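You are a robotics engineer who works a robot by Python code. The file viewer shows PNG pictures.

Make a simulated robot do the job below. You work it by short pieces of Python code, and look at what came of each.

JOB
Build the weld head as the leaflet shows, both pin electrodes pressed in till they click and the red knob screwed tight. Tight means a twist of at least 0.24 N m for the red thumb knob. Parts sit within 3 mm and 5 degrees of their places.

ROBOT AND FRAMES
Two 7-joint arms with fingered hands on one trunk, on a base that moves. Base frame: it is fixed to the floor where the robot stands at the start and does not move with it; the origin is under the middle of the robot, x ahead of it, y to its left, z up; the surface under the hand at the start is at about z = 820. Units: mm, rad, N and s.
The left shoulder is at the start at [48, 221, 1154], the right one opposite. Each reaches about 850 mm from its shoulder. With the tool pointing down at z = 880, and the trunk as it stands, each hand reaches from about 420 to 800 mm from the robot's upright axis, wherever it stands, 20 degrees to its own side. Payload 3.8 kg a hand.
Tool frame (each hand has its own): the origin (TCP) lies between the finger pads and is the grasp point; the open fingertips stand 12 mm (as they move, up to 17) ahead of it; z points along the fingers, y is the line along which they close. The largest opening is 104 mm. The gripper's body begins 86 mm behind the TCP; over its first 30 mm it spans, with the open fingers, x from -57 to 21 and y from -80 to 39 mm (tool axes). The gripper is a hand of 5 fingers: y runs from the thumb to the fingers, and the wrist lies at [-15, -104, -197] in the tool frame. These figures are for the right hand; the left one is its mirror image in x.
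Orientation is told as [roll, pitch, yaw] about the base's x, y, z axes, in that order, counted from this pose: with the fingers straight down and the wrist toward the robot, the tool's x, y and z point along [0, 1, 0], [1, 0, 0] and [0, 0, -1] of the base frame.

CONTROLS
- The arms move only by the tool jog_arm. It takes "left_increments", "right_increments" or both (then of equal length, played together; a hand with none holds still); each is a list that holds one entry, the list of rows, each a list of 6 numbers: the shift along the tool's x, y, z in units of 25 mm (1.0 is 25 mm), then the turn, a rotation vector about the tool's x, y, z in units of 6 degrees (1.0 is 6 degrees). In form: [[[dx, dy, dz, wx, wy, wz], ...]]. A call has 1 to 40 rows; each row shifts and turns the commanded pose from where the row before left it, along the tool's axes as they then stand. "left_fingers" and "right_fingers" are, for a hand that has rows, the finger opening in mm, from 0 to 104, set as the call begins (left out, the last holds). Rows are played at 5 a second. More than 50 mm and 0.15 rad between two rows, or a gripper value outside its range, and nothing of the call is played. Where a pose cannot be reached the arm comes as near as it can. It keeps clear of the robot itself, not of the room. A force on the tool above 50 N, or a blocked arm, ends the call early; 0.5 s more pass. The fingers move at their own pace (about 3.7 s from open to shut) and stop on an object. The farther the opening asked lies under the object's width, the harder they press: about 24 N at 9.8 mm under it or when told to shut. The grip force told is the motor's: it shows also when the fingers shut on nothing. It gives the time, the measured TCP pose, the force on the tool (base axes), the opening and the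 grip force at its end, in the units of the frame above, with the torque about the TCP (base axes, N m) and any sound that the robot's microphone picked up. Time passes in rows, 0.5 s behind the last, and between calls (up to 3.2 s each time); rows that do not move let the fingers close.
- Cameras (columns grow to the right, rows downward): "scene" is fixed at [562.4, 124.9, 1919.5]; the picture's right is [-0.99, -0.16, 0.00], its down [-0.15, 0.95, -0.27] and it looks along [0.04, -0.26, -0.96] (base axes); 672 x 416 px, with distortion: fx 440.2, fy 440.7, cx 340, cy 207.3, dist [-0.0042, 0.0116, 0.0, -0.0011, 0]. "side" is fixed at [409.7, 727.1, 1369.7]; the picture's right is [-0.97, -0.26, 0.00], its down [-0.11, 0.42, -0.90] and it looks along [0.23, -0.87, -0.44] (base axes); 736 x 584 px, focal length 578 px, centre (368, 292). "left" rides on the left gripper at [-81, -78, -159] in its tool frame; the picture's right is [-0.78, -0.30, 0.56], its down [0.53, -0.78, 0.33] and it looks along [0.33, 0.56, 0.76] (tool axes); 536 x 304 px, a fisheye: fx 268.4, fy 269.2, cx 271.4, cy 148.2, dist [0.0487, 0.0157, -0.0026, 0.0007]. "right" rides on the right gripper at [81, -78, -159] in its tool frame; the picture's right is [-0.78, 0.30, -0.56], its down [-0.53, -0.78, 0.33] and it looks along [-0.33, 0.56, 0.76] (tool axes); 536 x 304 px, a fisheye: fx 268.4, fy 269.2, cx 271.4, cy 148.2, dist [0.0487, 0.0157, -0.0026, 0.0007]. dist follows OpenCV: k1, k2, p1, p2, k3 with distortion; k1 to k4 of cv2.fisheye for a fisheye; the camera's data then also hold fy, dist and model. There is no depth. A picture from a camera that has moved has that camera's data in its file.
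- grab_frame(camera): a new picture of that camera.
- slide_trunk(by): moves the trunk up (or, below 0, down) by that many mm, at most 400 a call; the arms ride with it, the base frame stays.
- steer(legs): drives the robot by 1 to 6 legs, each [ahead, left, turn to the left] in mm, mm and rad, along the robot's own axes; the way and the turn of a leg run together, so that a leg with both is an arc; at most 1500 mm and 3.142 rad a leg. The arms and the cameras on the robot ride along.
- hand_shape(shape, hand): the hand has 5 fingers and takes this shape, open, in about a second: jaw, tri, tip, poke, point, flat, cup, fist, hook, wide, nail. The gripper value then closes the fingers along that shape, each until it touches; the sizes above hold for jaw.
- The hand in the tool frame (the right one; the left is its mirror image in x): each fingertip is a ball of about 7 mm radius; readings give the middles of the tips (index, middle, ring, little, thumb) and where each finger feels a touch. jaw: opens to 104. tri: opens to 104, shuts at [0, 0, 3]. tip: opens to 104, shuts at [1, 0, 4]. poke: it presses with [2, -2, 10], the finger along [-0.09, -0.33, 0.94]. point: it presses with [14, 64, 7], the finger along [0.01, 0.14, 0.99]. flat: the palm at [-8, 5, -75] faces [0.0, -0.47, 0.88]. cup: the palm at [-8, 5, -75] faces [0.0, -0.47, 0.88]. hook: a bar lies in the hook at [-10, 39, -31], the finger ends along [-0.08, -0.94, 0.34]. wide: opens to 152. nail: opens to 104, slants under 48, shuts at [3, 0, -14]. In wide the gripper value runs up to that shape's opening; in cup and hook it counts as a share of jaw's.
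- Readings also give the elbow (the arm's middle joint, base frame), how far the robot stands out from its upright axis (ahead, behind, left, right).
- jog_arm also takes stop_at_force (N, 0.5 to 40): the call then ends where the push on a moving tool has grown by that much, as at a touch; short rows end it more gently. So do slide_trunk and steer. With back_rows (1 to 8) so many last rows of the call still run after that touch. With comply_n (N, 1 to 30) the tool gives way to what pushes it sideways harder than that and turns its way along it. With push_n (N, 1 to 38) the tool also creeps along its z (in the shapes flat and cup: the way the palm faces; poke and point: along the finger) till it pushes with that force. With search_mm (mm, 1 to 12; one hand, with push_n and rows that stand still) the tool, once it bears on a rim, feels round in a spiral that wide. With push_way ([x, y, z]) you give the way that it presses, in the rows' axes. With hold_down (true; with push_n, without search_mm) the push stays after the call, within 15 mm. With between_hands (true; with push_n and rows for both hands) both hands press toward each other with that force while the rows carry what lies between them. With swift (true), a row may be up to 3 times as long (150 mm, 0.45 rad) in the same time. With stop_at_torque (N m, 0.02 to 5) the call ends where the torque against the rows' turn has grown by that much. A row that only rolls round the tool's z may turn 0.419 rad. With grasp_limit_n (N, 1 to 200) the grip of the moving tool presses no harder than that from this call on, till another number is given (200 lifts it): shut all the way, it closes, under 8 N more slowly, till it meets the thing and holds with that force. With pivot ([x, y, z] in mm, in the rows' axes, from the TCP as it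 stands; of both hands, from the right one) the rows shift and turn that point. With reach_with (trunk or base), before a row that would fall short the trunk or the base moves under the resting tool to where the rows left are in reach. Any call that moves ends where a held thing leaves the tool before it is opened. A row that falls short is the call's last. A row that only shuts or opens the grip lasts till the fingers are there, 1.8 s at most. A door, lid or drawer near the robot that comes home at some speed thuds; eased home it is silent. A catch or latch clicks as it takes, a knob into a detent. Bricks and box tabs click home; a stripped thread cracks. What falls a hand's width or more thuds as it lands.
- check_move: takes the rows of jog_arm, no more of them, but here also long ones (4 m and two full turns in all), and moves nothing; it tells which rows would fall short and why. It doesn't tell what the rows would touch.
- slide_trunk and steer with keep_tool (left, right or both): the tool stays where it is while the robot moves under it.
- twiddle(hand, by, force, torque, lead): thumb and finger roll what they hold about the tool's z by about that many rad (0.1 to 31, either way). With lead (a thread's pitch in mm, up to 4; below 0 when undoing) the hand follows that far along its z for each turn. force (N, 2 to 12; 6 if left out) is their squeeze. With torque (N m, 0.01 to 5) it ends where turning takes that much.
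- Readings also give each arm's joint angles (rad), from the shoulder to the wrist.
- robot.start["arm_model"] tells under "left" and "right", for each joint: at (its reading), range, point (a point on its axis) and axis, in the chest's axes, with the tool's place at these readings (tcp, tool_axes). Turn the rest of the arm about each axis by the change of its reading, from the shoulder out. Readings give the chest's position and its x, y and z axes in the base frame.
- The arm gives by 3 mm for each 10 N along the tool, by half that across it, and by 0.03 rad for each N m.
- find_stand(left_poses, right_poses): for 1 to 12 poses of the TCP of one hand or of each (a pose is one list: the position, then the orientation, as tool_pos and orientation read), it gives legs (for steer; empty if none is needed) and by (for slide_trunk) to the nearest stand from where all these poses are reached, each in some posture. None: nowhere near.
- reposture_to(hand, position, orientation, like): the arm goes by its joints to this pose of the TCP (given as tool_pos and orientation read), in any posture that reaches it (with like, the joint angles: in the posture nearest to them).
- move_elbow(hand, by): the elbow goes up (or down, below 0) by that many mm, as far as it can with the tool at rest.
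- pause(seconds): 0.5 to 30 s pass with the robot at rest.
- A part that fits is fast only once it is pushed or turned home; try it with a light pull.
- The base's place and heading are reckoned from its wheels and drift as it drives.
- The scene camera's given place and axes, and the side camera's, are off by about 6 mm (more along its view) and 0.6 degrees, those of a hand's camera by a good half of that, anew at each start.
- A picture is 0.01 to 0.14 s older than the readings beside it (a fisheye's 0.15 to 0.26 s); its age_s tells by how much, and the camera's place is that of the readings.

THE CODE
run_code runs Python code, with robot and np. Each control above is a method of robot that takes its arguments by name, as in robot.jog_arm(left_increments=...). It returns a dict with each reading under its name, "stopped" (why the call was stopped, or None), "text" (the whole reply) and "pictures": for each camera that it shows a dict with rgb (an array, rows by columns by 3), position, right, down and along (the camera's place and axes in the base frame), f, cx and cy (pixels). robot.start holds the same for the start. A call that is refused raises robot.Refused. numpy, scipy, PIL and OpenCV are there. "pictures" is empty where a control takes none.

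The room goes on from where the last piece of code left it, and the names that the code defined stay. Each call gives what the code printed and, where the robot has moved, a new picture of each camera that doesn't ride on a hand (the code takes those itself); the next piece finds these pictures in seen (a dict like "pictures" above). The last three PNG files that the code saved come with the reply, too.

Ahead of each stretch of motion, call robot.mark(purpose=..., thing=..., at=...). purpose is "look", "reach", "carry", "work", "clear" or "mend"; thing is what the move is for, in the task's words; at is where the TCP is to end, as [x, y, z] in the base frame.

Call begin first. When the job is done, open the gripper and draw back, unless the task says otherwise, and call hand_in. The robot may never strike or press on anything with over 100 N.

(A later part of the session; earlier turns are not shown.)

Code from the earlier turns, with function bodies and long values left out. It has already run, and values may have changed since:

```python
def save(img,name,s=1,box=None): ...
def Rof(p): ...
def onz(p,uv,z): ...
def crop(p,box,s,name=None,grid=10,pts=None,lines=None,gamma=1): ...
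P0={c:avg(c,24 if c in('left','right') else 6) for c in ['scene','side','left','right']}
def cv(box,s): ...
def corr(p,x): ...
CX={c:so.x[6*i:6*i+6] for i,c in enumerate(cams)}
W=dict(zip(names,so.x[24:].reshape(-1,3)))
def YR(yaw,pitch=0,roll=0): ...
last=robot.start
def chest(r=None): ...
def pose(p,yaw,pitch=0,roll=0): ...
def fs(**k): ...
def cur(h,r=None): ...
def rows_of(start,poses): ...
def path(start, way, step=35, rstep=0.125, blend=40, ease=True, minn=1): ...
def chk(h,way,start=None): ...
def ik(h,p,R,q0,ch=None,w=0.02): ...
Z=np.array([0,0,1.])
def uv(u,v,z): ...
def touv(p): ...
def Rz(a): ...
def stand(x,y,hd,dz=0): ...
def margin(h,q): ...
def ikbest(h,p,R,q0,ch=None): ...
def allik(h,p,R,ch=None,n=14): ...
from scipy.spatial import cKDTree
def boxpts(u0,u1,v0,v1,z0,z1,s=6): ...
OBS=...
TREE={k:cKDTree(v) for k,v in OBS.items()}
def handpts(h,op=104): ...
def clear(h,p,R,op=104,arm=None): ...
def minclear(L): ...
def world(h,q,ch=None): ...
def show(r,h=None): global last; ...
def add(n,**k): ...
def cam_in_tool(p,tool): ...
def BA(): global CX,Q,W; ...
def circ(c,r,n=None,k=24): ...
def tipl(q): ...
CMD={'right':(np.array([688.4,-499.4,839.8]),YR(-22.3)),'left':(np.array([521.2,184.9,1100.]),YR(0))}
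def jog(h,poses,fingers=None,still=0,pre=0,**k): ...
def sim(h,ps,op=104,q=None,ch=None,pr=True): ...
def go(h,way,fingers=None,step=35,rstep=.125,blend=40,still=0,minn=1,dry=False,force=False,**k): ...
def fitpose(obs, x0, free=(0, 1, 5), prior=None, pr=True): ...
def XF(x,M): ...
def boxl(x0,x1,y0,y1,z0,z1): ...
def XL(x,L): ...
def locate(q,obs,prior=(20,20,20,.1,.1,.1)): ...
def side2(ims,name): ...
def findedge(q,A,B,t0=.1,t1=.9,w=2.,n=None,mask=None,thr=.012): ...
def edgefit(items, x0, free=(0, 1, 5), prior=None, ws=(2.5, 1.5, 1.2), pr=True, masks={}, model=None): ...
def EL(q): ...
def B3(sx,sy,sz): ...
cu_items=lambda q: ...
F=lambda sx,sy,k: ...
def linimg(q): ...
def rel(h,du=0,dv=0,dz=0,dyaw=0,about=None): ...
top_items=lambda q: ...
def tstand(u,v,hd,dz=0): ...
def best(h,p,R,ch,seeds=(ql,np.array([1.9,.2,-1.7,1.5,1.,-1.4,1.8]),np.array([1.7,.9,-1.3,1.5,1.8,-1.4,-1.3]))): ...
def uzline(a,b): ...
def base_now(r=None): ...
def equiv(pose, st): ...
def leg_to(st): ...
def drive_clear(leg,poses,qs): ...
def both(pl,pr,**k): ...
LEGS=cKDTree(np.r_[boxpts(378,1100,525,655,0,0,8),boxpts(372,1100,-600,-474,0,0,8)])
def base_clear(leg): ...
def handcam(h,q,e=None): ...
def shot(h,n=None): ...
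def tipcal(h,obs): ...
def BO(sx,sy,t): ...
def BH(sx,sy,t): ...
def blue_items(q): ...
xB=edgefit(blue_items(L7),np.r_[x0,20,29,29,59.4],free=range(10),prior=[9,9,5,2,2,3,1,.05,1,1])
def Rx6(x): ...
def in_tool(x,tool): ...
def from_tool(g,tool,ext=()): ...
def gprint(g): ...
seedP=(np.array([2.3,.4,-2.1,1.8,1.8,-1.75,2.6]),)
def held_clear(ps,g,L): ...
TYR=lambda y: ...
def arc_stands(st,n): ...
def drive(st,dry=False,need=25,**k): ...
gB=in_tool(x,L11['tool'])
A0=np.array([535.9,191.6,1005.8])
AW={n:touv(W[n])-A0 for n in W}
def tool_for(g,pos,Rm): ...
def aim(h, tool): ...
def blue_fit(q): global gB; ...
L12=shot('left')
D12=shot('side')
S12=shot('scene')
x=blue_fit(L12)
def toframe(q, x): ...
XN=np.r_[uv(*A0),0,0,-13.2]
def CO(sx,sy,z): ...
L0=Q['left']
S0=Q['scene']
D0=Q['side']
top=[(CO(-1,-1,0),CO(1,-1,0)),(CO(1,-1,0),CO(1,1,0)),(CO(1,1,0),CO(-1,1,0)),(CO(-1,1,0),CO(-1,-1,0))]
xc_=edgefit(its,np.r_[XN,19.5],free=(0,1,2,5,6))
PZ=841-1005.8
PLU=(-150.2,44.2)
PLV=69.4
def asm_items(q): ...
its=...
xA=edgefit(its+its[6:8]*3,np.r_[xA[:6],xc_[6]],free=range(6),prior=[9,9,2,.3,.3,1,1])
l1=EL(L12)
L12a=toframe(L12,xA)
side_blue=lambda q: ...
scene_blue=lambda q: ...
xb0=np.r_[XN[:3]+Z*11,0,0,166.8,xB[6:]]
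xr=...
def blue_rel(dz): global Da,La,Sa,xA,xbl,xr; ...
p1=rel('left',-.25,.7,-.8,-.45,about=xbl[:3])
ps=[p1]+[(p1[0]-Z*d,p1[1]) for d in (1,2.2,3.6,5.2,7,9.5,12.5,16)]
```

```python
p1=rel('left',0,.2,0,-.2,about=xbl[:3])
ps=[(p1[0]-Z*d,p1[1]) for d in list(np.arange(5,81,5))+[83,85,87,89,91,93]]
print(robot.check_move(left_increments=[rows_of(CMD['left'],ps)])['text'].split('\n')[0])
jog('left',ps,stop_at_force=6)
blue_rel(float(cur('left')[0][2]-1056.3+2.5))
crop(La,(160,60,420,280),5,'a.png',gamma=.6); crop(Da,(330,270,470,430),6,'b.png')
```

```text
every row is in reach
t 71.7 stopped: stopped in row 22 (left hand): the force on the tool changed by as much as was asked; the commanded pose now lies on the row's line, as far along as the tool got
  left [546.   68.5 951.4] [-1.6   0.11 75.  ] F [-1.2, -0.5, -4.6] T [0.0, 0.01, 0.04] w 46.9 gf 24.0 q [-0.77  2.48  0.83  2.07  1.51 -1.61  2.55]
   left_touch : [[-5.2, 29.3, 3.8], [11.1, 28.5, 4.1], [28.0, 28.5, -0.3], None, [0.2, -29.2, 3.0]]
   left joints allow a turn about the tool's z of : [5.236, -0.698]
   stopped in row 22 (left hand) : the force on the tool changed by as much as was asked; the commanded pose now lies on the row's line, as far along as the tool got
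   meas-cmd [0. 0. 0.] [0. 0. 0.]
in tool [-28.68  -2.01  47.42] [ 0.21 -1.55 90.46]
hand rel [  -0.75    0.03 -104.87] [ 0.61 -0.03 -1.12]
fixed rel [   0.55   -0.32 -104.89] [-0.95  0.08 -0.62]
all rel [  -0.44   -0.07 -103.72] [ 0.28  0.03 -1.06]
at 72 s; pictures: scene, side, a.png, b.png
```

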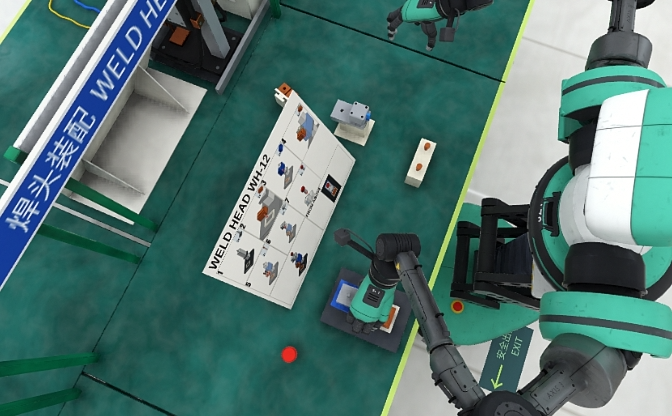

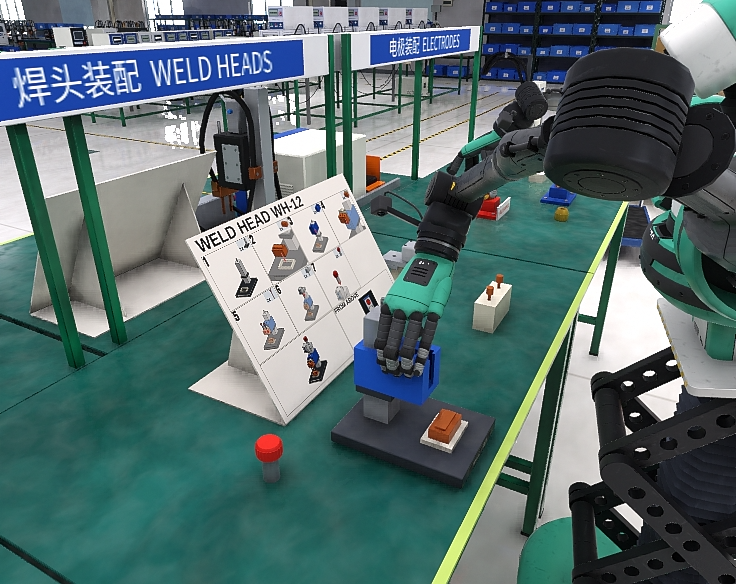

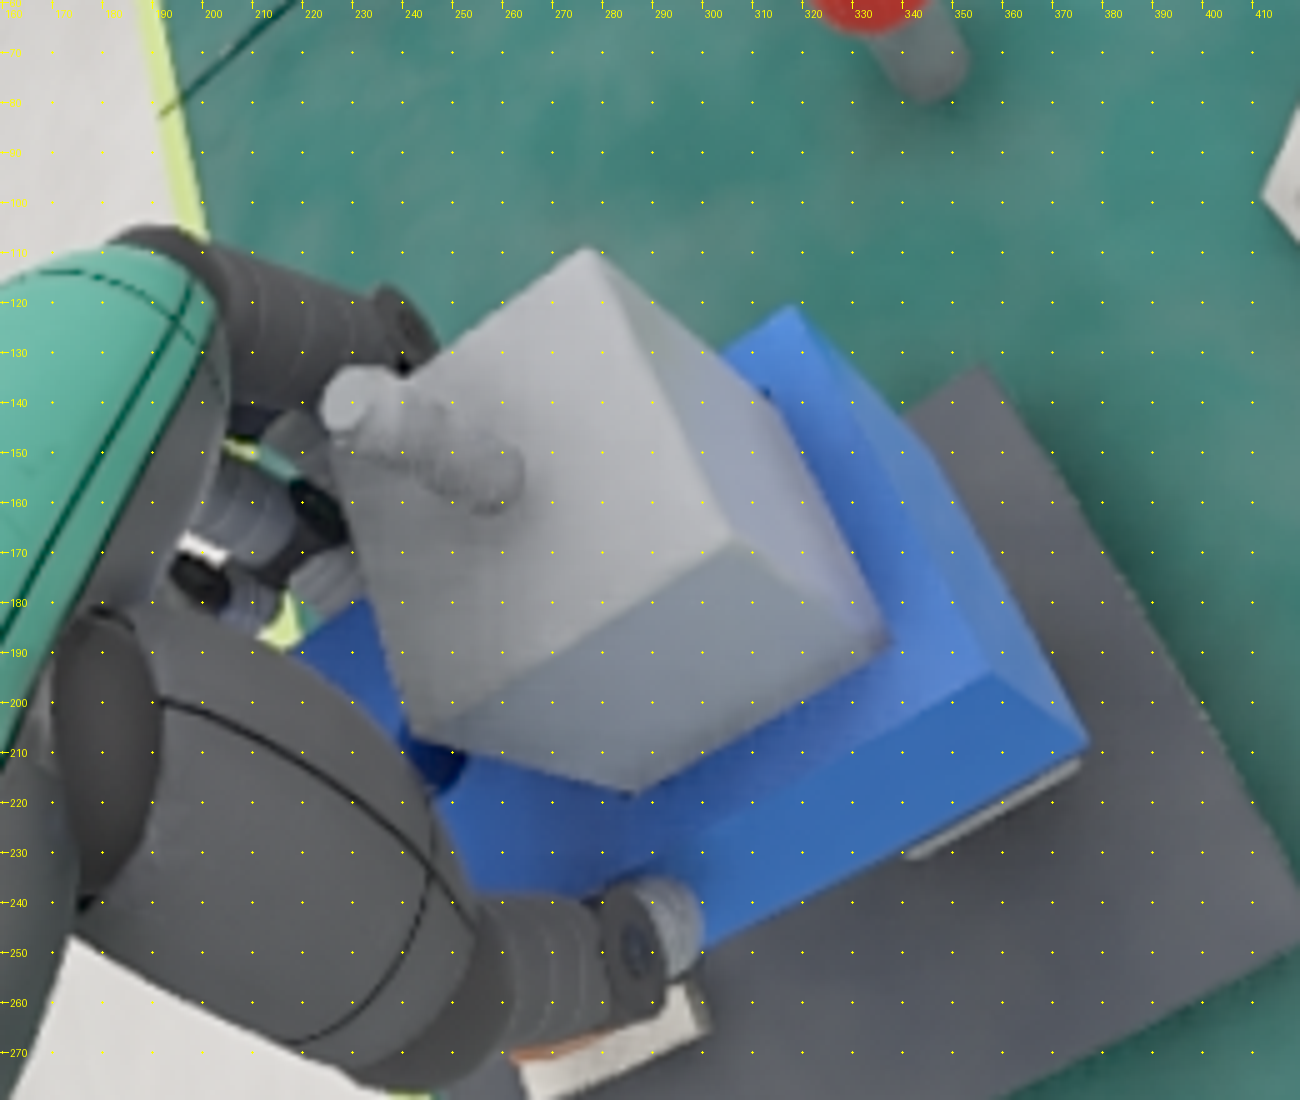

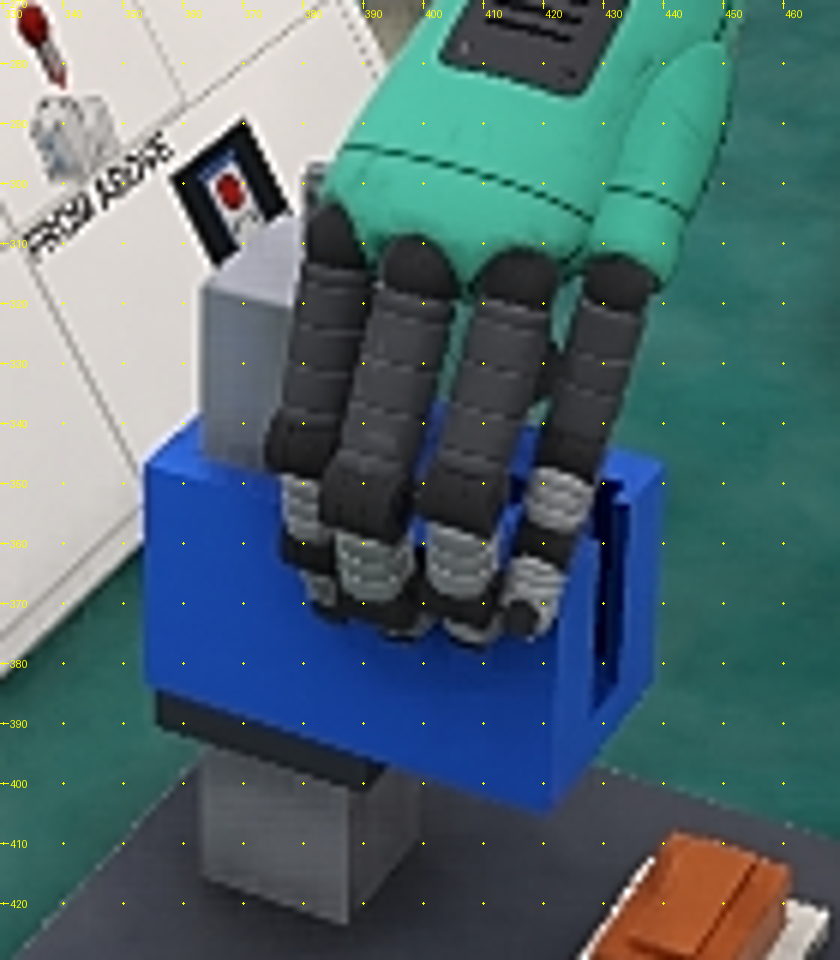

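```python
def set_odo(x):
    global OD,TREE,LEGS
    M=Rz(np.radians(x[5]+13.2)); t=np.r_[x[:2],0]-M@np.r_[XN[:2],0]; OD=lambda p:np.array(p)@M.T+t; set_odo.yaw=x[5]+13.2
    TREE={k:cKDTree(OD(v)) for k,v in OBS.items()}; LEGS=cKDTree(OD(np.r_[boxpts(378,1100,525,655,0,0,8),boxpts(372,1100,-600,-474,0,0,8)]))
OBS['blue']=boxpts(462,565,163,221,903,962); set_odo(xA)
HO=np.r_[(W['ho_P1b']+W['ho_P2b'])[:2]/2,822.8]; HY=56.9
HXv=np.array([np.cos(np.radians(HY)),np.sin(np.radians(HY)),0])
HG=OD(HO-21.5*HXv+Z*17.7); print(HG,touv(HG))
RH=YR(HY-90+set_odo.yaw)
p,R=CMD['left']
pl=[(p,R),(p+Z*3,R)]+path((p+Z*3,R),[(p+uv(-25,0,75),R),(uv(470,250,1075),TYR(60)),(uv(480,380,1075),TYR(15))],step=25,rstep=.11,blend=30)
pr=path(CMD['right'],[(HG+uv(0,-110,85),RH),(HG+uv(4,-30,50),RH),(HG+uv(0,0,44),RH)],step=30,blend=30)
ql_=sim('left',pl,84); qr_=sim('right',pr,78)
print(robot.check_move(left_increments=[rows_of(CMD['left'],pl)])['text'].split('\n')[0],robot.check_move(right_increments=[rows_of(CMD['right'],pr+[(HG,RH)])])['text'].split('\n')[0])
for st in [(20,430,5),(40,420,-10),(0,400,0),(60,440,-20),(0,450,10)]:
    o=[]
    for z in (1000,940):
        f,m,q=best('right',uv(451,190,z),TYR(-90),tstand(*st),seedP); o.append((f,round(-m,2),q))
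    print(st,o,base_clear(leg_to(st)))
```

```text
[ 820.4  -467.18  840.5 ] [ 905.41 -267.5   840.5 ]
sim 19 rows {'leaflet': 175, 'column': 13, 'cyl': 364, 'pins': 292, 'knob': 131, 'sign': 418, 'blue': 9, 'table': 114} err 0.0 q [-0.2   1.45  0.77  2.01  1.38 -1.42  0.41]
sim 16 rows {'leaflet': 34, 'column': 421, 'cyl': 93, 'pins': 165, 'knob': 541, 'sign': 111, 'blue': 415, 'table': 48} err 0.0 q [ 1.43  0.46 -1.18  0.78  0.7  -1.16  0.94]
every row is in reach every row is in reach
(20, 430, 5) [(np.False_, np.float64(0.08), array([ 2.36,  0.9 , -2.16,  2.1 ,  1.62, -1.93,  2.69])), (np.False_, np.float64(0.13), array([ 2.17,  0.91, -2.13,  2.11,  1.48, -1.88,  2.75]))] (113, 53)
(40, 420, -10) [(np.False_, np.float64(0.24), array([ 2.35,  0.48, -2.12,  1.93,  1.73, -1.77,  2.62])), (np.False_, np.float64(0.28), array([ 2.19,  0.48, -2.13,  1.94,  1.6 , -1.73,  2.71]))] (90, 53)
(0, 400, 0) [(np.False_, np.float64(0.19), array([ 2.34,  0.61, -2.16,  1.91,  1.71, -1.82,  2.66])), (np.False_, np.float64(0.23), array([ 2.17,  0.62, -2.15,  1.92,  1.59, -1.78,  2.73]))] (113, 53)
(60, 440, -20) [(np.False_, np.float64(0.29), array([ 2.32,  0.35, -2.07,  1.87,  1.71, -1.72,  2.54])), (np.False_, np.float64(0.32), array([ 2.17,  0.34, -2.09,  1.88,  1.58, -1.69,  2.62]))] (48, 53)
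(0, 450, 10) [(np.False_, np.float64(0.0), array([ 2.36,  1.1 , -2.15,  2.12,  1.51, -2.01,  2.62])), (np.False_, np.float64(0.04), array([ 2.09,  1.13, -2.04,  2.13,  1.36, -1.96,  2.67]))] (113, 53)
at 72 s; pictures: scene, side
```

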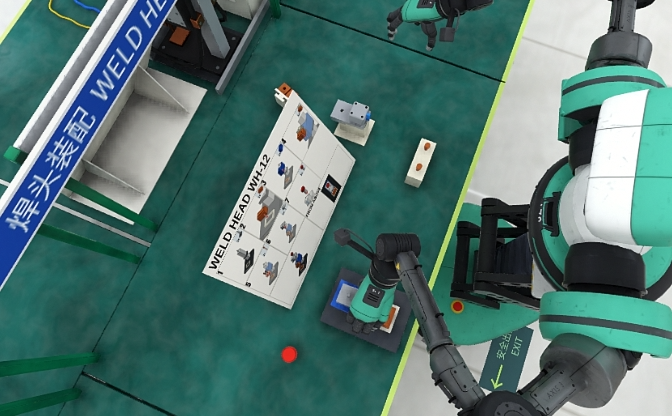

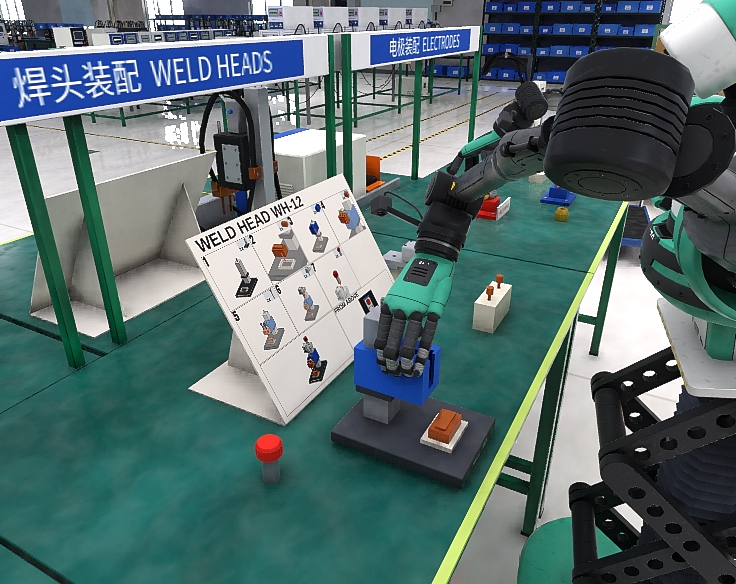

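```python
robot.mark(purpose='clear',thing='blue slide',at=[float(x) for x in pl[-1][0]])
jog('left',[],fingers=78,still=1)
if last['left_grip_width']>68:
    robot.mark(purpose='reach',thing='electrode holder',at=[float(x) for x in HG])
    both(pl[1:],pr,right_fingers=78)
    Ra=shot('right'); save(Ra,'r.png',2)
    crop(Ra,(180,120,300,260),8,'a.png',pts=OD([W[n] for n in W if n[:2]=='ho']),gamma=.8)
```

```text
t 73.4 stopped: None
  left [545.7  68.2 950.1] [-1.6   0.11 74.89] F [1.2, 0.9, 0.5] T [0.05, 0.01, -0.03] w 80.6 gf 0.0 q [-0.77  2.48  0.83  2.07  1.51 -1.61  2.55]
   left_mean force : [-0.65, 0.22, -0.32]
   right_mean force : [-0.1, 0.01, 0.12]
   left joints allow a turn about the tool's z of : [5.236, -0.698]
   meas-cmd [-0.3 -0.3 -1.3] [-0.   -0.   -0.11]
t 77.4 stopped: None
  left [ 553.3  259.6 1075.1] [-0.17  0.    1.78] F [0.5, 0.2, -0.1] T [0.02, 0.01, -0.02] w 80.6 gf 0.0 q [-0.22  1.45  0.78  2.01  1.39 -1.41  0.41]
  right [ 819.7 -468.1  886. ] [  0.06  -0.11 -33.35] F [-0.8, -0.5, 1.0] T [0.02, -0.04, 0.01] w 76.6 gf 0.1 q [ 1.44  0.46 -1.19  0.79  0.7  -1.16  0.94]
   left joints allow a turn about the tool's z of : [2.967, -2.793]
   right joints allow a turn about the tool's z of : [0.349, -0.873]
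at 77 s; pictures: scene, side, r.png, a.png
```

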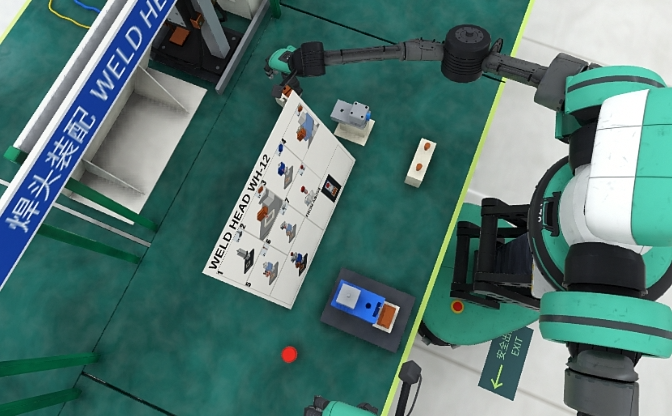

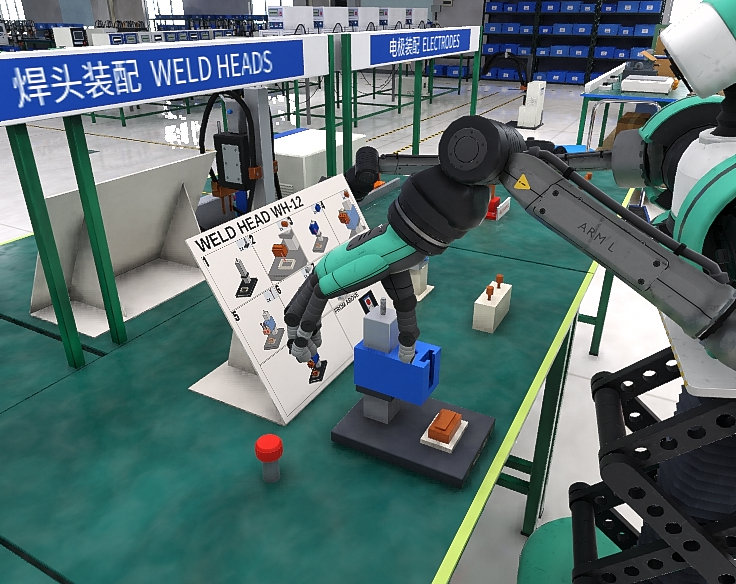

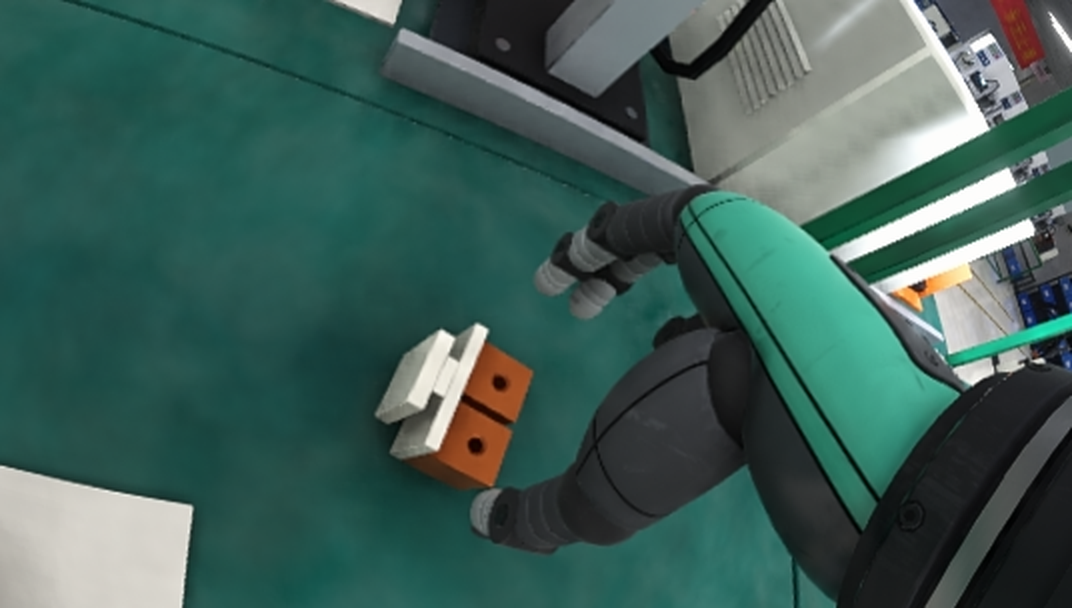

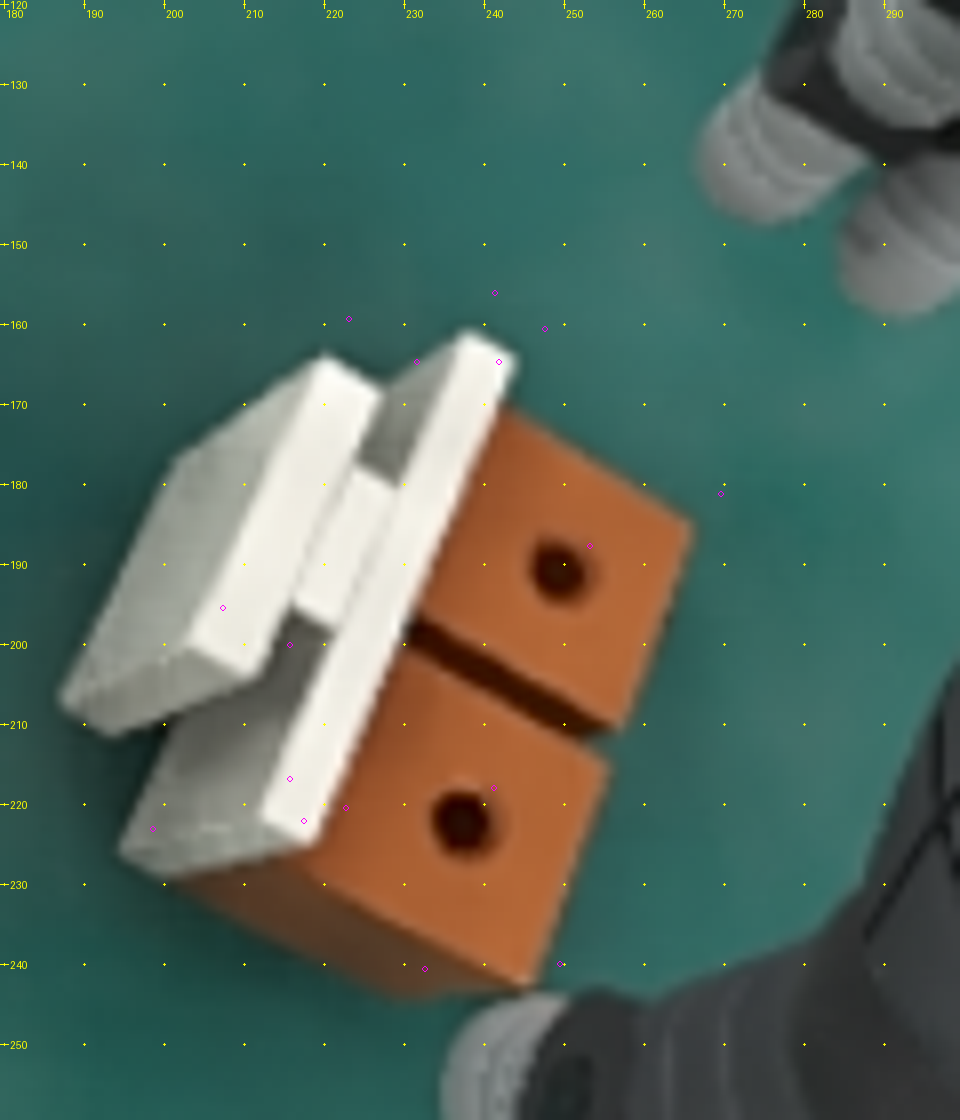

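```python
HE=np.array([27.2,6,5,12.3,16,38.8,36.4,29.6])
def HP(f,sy,t): return lambda e:(-e[1]*f,sy*e[0],t*e[5])      # plate: f=0 back, 1 front
def HT(b,sy,t): return lambda e:(e[2+b],sy*e[4],t*e[5])       # T head: b=0 front,1 back
def HC(f,sy,t): return lambda e:(-e[6] if f else -e[1],sy*e[0],t*e[7])
def hold_items(q,grip=False):
    it=[(q,HT(1,-1,0),HT(1,1,0)),(q,HT(1,-1,1),HT(1,1,1)),(q,HT(1,-1,0),HT(1,-1,1)),(q,HT(1,-1,1),HT(0,-1,1),.25,.75),(q,HT(1,1,1),HT(0,1,1),.25,.75),(q,HT(1,1,0),HT(0,1,0),.25,.75),(q,HT(0,1,0),HT(0,1,1),.1,.35),(q,HT(0,1,1),HT(0,-1,1),.06,.22),(q,HT(0,1,1),HT(0,-1,1),.78,.94),
     (q,HP(1,-1,1),HP(1,1,1),.05,.95),(q,HP(0,-1,1),HP(0,1,1),.05,.3),(q,HP(0,-1,1),HP(0,1,1),.7,.95),(q,HP(0,-1,1),HP(1,-1,1),.25,.75),(q,HP(0,1,1),HP(1,1,1),.25,.75),(q,HP(0,1,0),HP(0,-1,0),.04,.25),(q,HP(0,1,0),HP(1,1,0),.25,.75),(q,HP(1,1,0),HP(1,1,1),.15,.7),
     (q,HC(0,-1,1),HC(1,-1,1),.25,.9),(q,HC(1,-1,1),HC(1,1,1),.05,.35)]
    if not grip: it+=[(q,HC(1,-1,1),HC(1,1,1),.6,.95),(q,HC(0,1,1),HC(1,1,1)),(q,HC(0,1,0),HC(1,1,0))]
    return it
c=cv((180,120),8)
x0=fitpose([(Ra,HT(1,-1,1)(HE),c(325,351)),(Ra,HT(1,1,0)(HE),c(55,703)),(Ra,HC(1,-1,1)(HE),c(697,528)),(Ra,HC(1,1,1)(HE),c(528,990)),(Ra,HP(1,1,1)(HE),c(313,845))],np.r_[OD(HO),0,0,56.9],free=(0,1,2,5))
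xH=edgefit(hold_items(Ra),np.r_[x0,HE],free=range(14),prior=[9,9,2,.3,.3,3,.3,.5,.5,.5,.5,.7,.5,.7])
print('holes',(onz(Ra,[c(559,573),c(463,824)],xH[2]+xH[13])-xH[:3])@Rx6(xH),'neck',(onz(Ra,[c(355,465),c(398,488),c(293,603),c(337,628)],xH[2]+xH[11])-xH[:3])@Rx6(xH))
crop(Ra,(180,150,280,250),10,'a.png',lines=EL(Ra),gamma=.8)
```

```text
fit [ 828.98 -444.81  823.44    0.      0.     56.08] sd [0.14 0.4  0.75 0.23] res [-0.3  0.2  0.4 -0.   0.3  0.   0.3 -0.  -0.8 -0.1]
efit [ 828.77 -444.76  823.26    0.1    -0.46   56.46   27.19    5.85    5.36   12.38   16.     39.07   36.03   29.7 ] uv [ 908.43 -243.76] sd [0.24 0.57 1.35 0.22 0.25 0.17 0.19 0.14 0.12 0.14 0.15 0.54 0.3  0.42] 
   res [(18, -0.1), (21, 0.01), (11, -0.11), (2, 0.05), (3, -0.09), (2, 0.07), (3, -0.01), (4, -0.09), (4, 0.1), (39, 0.11), (11, -0.08), (11, 0.01), (2, -0.1), (2, 0.1), (8, -0.09), (2, 0.21), (6, 0.31), (14, 0.1), (12, -0.04), (14, 0.05), (18, -0.1), (16, -0.21)]
holes [[-22.71 -13.75  29.91]
 [-22.87  15.27  29.86]] neck [[ 4.94 -7.8  39.04]
 [ 0.08 -8.1  39.08]
 [ 4.9   7.52 39.01]
 [ 0.04  7.47 39.05]]
at 77 s; pictures: a.png
```

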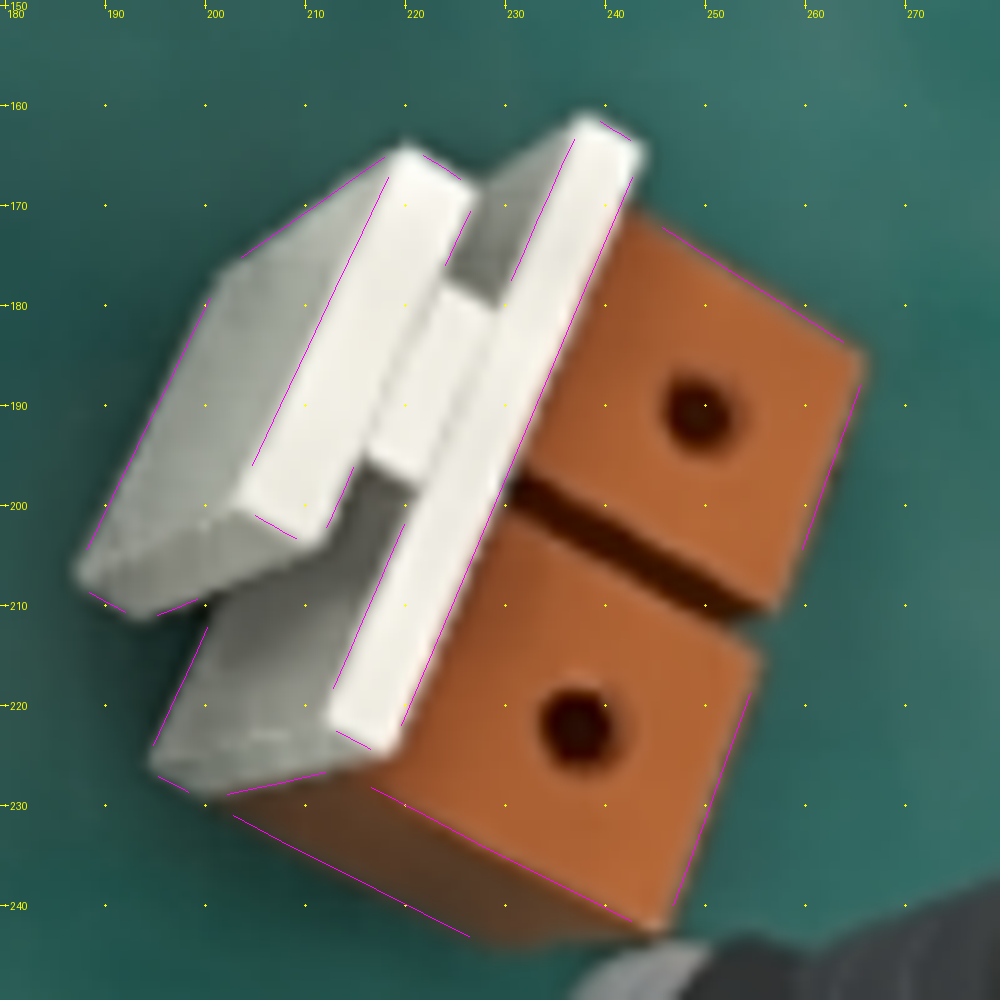

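```python
HE=xH[6:].copy()
HG=XF(np.r_[xH[:3],0,0,xH[5]],(-20.8,0,16.3)); RH=YR(xH[5]-90); print(HG)
off=(CMD['right'][0]-cur('right')[0])*.5
go('right',[(HG+off+Z*30,RH),(HG+off,RH)],fingers=72,step=14,blend=8)
if last['stopped'] is None:
    jog('right',[],fingers=0,still=5)
    print(last['right_touch'])
    Ra=shot('right')
    x=edgefit(hold_items(Ra,True),xH,free=range(6),prior=[9,9,5,4,4,6]+[1]*8,ws=(3,2,1.5,1.2)); gH=in_tool(x,Ra['tool']); gprint(gH)
    crop(Ra,(200,120,330,270),7,'a.png',lines=EL(Ra),gamma=.8)
    if last['right_gripper_force']>20 and 40<last['right_grip_width']<54:
        robot.mark(purpose='carry',thing='electrode holder',at=[float(k) for k in uv(441,192,940)])
        go('right',[rel('right',0,0,15)],step=6,still=2)
        Rb=shot('right')
        x=edgefit(hold_items(Rb,True),from_tool(gH,Rb['tool'],HE),free=range(6),prior=[9,9,5,4,4,6]+[1]*8,ws=(3,2,1.5,1.2)); gH=in_tool(x,Rb['tool']); gprint(gH)
        crop(Rb,(200,120,330,270),7,'b.png',lines=EL(Rb),gamma=.8)
```

```text
[ 817.28 -462.09  839.56]
t 78.6 stopped: None
  right [ 817.6 -462.2  841.4] [  0.06  -0.11 -33.35] F [-0.2, 0.2, 1.3] T [0.01, 0.01, 0.02] w 73.2 gf 0.1 q [ 1.37  0.43 -1.19  0.75  0.67 -1.09  0.98]
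   right joints allow a turn about the tool's z of : [0.349, -0.873]
   meas-cmd [-0.03 -0.56  2.59] [-0.02 -0.13  0.19]
t 81.2 stopped: None
  right [ 817.6 -462.4  841.6] [  0.06  -0.11 -33.35] F [-0.7, 0.2, 0.2] T [-0.01, 0.02, -0.01] w 45.0 gf 24.7 q [ 1.37  0.43 -1.19  0.75  0.67 -1.09  0.98]
   left_mean force : [-0.09, -0.05, -0.19]
   right_mean force : [-0.04, -0.06, 0.01]
   right_touch : [[8.0, 29.0, 3.6], [-9.2, 29.6, 3.5], None, None, [0.3, -25.3, 2.6]]
   right joints allow a turn about the tool's z of : [0.349, -0.873]
   meas-cmd [-0.03 -0.76  2.79] [-0.02 -0.13  0.19]
[[8.0, 29.0, 3.6], [-9.2, 29.6, 3.5], None, None, [0.3, -25.3, 2.6]]
efit [ 829.74 -444.87  823.65    0.25   -0.45   56.19   27.19    5.85    5.36   12.38   16.     39.07   36.03   29.7 ] uv [ 909.41 -243.65] sd [0.11 0.19 0.25 0.18 0.12 0.15] 
   res [(21, -0.19), (21, -0.11), (17, -0.1), (3, -0.01), (3, -0.2), (3, -0.1), (4, 0.05), (4, 0.01), (4, 0.01), (44, 0.08), (12, 0.04), (12, 0.18), (2, -0.06), (3, 0.1), (9, -0.1), (2, 0.15), (10, 0.11), (16, -0.06), (13, 0.1)]
in tool [21.3   0.47 17.97] [ 0.36 -0.39 89.54]
t 82.7 stopped: None
  right [ 818.3 -461.7  853.9] [ -0.06  -0.11 -33.35] F [-0.9, -0.3, -4.4] T [-0.03, 0.01, 0.02] w 45.0 gf 23.7 q [ 1.38  0.44 -1.18  0.78  0.67 -1.12  0.97]
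   left_mean force : [-0.08, -0.1, 0.12]
   right_mean force : [-0.04, -0.34, -4.05]
   right_touch : [[7.6, 29.1, 3.9], [-9.2, 28.5, 3.9], None, None, [0.2, -24.8, 3.3]]
   right joints allow a turn about the tool's z of : [0.349, -0.873]
   meas-cmd [ 0.67 -0.06  0.09] [-0.11 -0.06  0.19]
efit [ 830.1  -444.4   835.16    0.3     1.35   56.28   27.19    5.85    5.36   12.38   16.     39.07   36.03   29.7 ] uv [ 909.65 -243.1 ] sd [0.11 0.18 0.25 0.17 0.12 0.14] 
   res [(20, -0.11), (21, -0.11), (16, -0.09), (3, 0.0), (3, -0.1), (3, 0.0), (4, 0.0), (4, 0.01), (4, 0.11), (44, 0.19), (10, 0.04), (12, 0.19), (2, 0.0), (3, 0.1), (9, -0.1), (2, -0.05), (10, 0.31), (16, -0.04), (13, 0.09)]
in tool [20.96  0.31 18.72] [ 0.41  1.29 89.62]
at 83 s; pictures: scene, side, a.png, b.png
```

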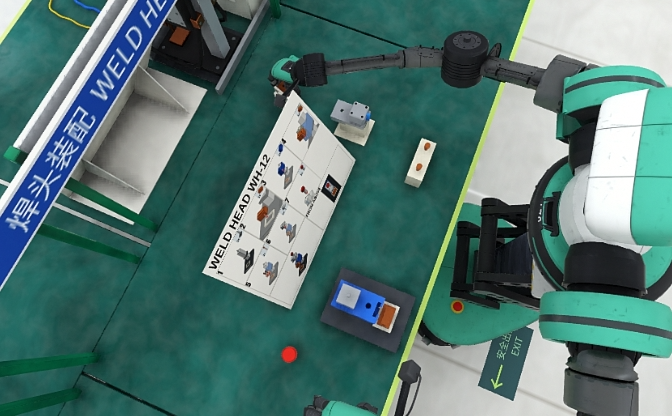

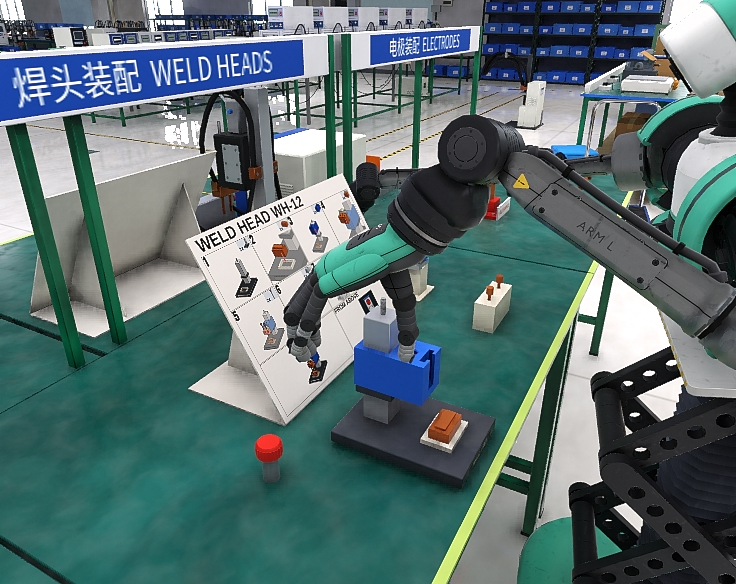

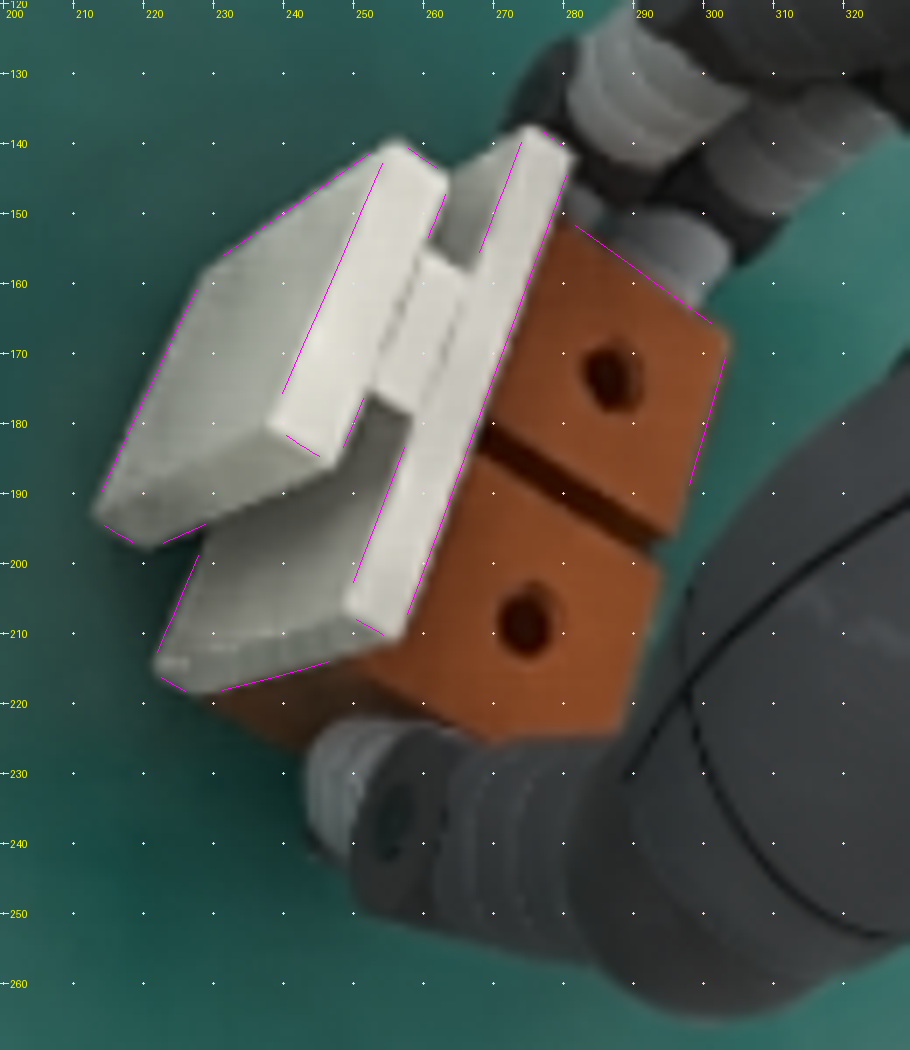

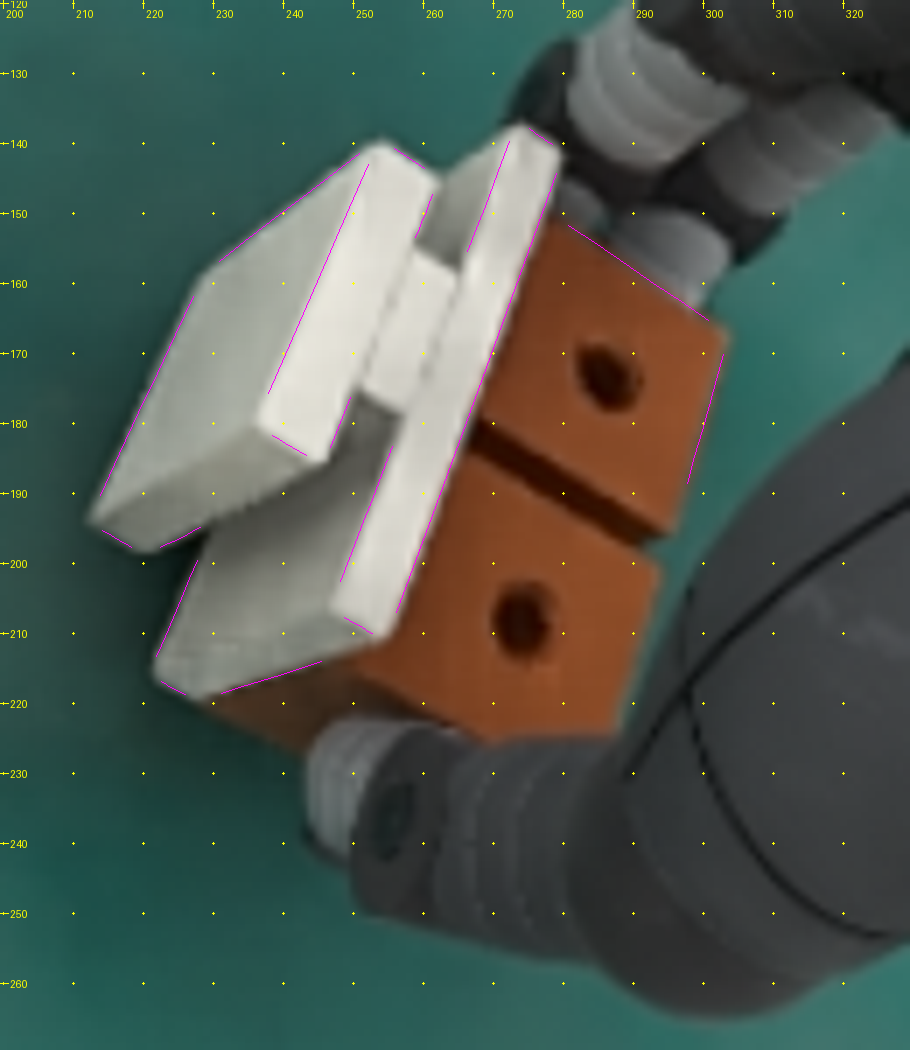

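```python
HOL=boxl(-36,0,-27.2,27.2,0,30)+boxl(5.4,12.4,-16,16,0,39)
S3=(45,410,-8)
hold=equiv((uv(432,135,1015),TYR(-90)),S3); print(touv(hold[0]))
way=[(uv(900,-335,885),TYR(-22)),(uv(770,-345,975),TYR(-40)),hold]
ps=path(CMD['right'],way,step=24,rstep=.1,blend=45)
more=[equiv((uv(450,190,z),TYR(-90)),S3) for z in (1005,985,960,935)]
print(robot.check_move(right_increments=[rows_of(CMD['right'],ps+more)])['text'].split('\n')[0])
q=sim('right',ps,54); print(sim('right',more,54,q=q,pr=False)); print(held_clear(ps,gH,HOL))
print(drive_clear(leg_to(S3),{'right':hold,'left':CMD['left']},{'right':q,'left':np.array(last['left_joint angles'])}))
```

```text
[ 576.46 -246.01 1015.  ]
every row is in reach
sim 21 rows {'leaflet': 38, 'column': 331, 'cyl': 48, 'pins': 109, 'knob': 534, 'sign': 149, 'blue': 350, 'table': 21} err 0.1 q [ 2.18  0.8  -1.89  2.1   1.55 -2.01  2.61]
[ 2.    0.58 -1.94  2.    1.49 -1.9   2.77]
{'leaflet': 114, 'column': 382, 'cyl': 37, 'pins': 98, 'knob': 557, 'sign': 199, 'blue': 374, 'table': 16}
{'right': {'leaflet': 178, 'column': 82, 'cyl': 95, 'pins': 94, 'knob': 249, 'sign': 372, 'blue': 54, 'table': 178}, 'left': {'leaflet': 259, 'column': 184, 'cyl': 606, 'pins': 456, 'knob': 193, 'sign': 414, 'blue': 183, 'table': 238}}
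at 83 s; pictures: scene, side
```

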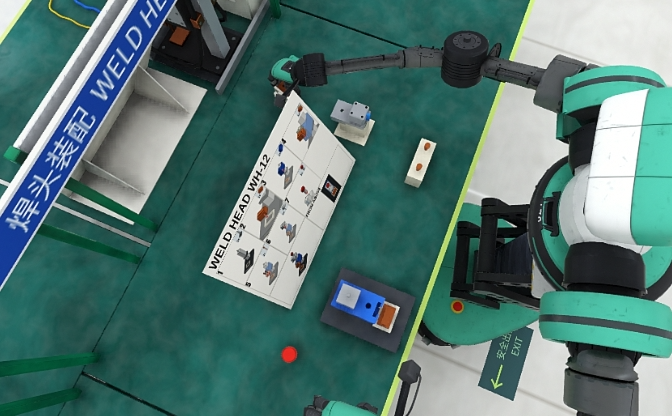

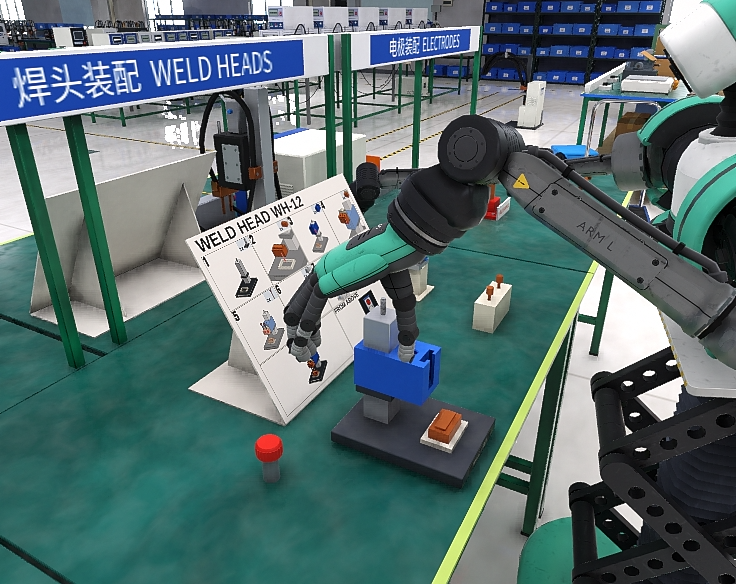

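```python
def hold_fit(q,pr=False):
    global gH
    x=edgefit(hold_items(q,True),from_tool(gH,q['tool'],HE),free=range(6),prior=[9,9,5,6,6,6]+[1]*8,ws=(3,2.5,2,1.5,1.2),pr=pr); gH=in_tool(x,q['tool']); gprint(gH); return x
r=go('right',way,step=24,rstep=.1,blend=45)
Rb=shot('right'); x=hold_fit(Rb,True)
if r and r['stopped'] is None and gH[0][2]<22:
    drive(S3)
    Rb=shot('right'); x=hold_fit(Rb)
crop(Rb,(60,100,340,304),5,'b.png',lines=EL(Rb),gamma=.8)
```

```text
t 87.3 stopped: None
  right [ 505.8 -372.5 1014.7] [  0.29  -0.23 -83.31] F [-0.5, 0.3, -3.7] T [0.0, 0.03, -0.01] w 44.6 gf 23.2 q [ 2.18  0.81 -1.89  2.1   1.55 -2.01  2.61]
   right_touch : [[7.5, 28.8, 4.1], [-9.4, 28.7, 3.3], None, None, [-0.5, -25.8, 3.4]]
   right joints allow a turn about the tool's z of : [0.524, -5.411]
   meas-cmd [ 0.75 -1.35 -0.3 ] [-0.19 -0.31 -0.16]
efit [ 526.73 -370.37  995.95    0.25    1.03    6.38   27.19    5.85    5.36   12.38   16.     39.07   36.03   29.7 ] uv [ 597.39 -240.31] sd [0.11 0.2  0.26 0.19 0.12 0.15] 
   res [(20, -0.04), (21, 0.0), (16, -0.2), (3, -0.1), (3, -0.21), (3, -0.28), (4, 0.11), (4, 0.05), (4, 0.25), (44, 0.2), (11, -0.1), (12, 0.1), (2, 0.01), (2, 0.04), (9, -0.1), (2, -0.03), (10, 0.25), (16, 0.01), (13, 0.1)]
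in tool [20.95  0.25 18.86] [ 0.48  1.32 89.69]
[-55.10011656083753, 535.3936097767199, -0.35000980142279786] {'right': {'leaflet': 178, 'column': 82, 'cyl': 95, 'pins': 94, 'knob': 249, 'sign': 372, 'blue': 54, 'table': 178}, 'left': {'leaflet': 259, 'column': 184, 'cyl': 606, 'pins': 456, 'knob': 193, 'sign': 414, 'blue': 183, 'table': 238}} (90, 53)
t 91.2 stopped: None
  left [ 697.7  625.7 1074.2] [ -0.17   0.   -16.79] F [0.0, 0.3, 0.0] T [0.03, 0.01, 0.01] w 80.6 gf 0.0 q [-0.23  1.46  0.79  2.01  1.39 -1.41  0.41]
  right [ 452.5   41.  1014.1] [   0.17   -0.11 -101.7 ] F [0.5, -0.1, -4.6] T [0.0, 0.01, -0.03] w 44.6 gf 23.4 q [ 2.18  0.81 -1.89  2.1   1.55 -2.01  2.6 ]
   right_touch : [[8.2, 29.7, 4.3], [-9.4, 27.9, 4.0], None, None, [0.3, -24.9, 2.9]]
stand [ 40.02 408.74   0.  ] -6.853522829578811
in tool [20.9  0.3 19. ] [ 0.49  1.39 89.73]
at 91 s; pictures: scene, side, b.png
```

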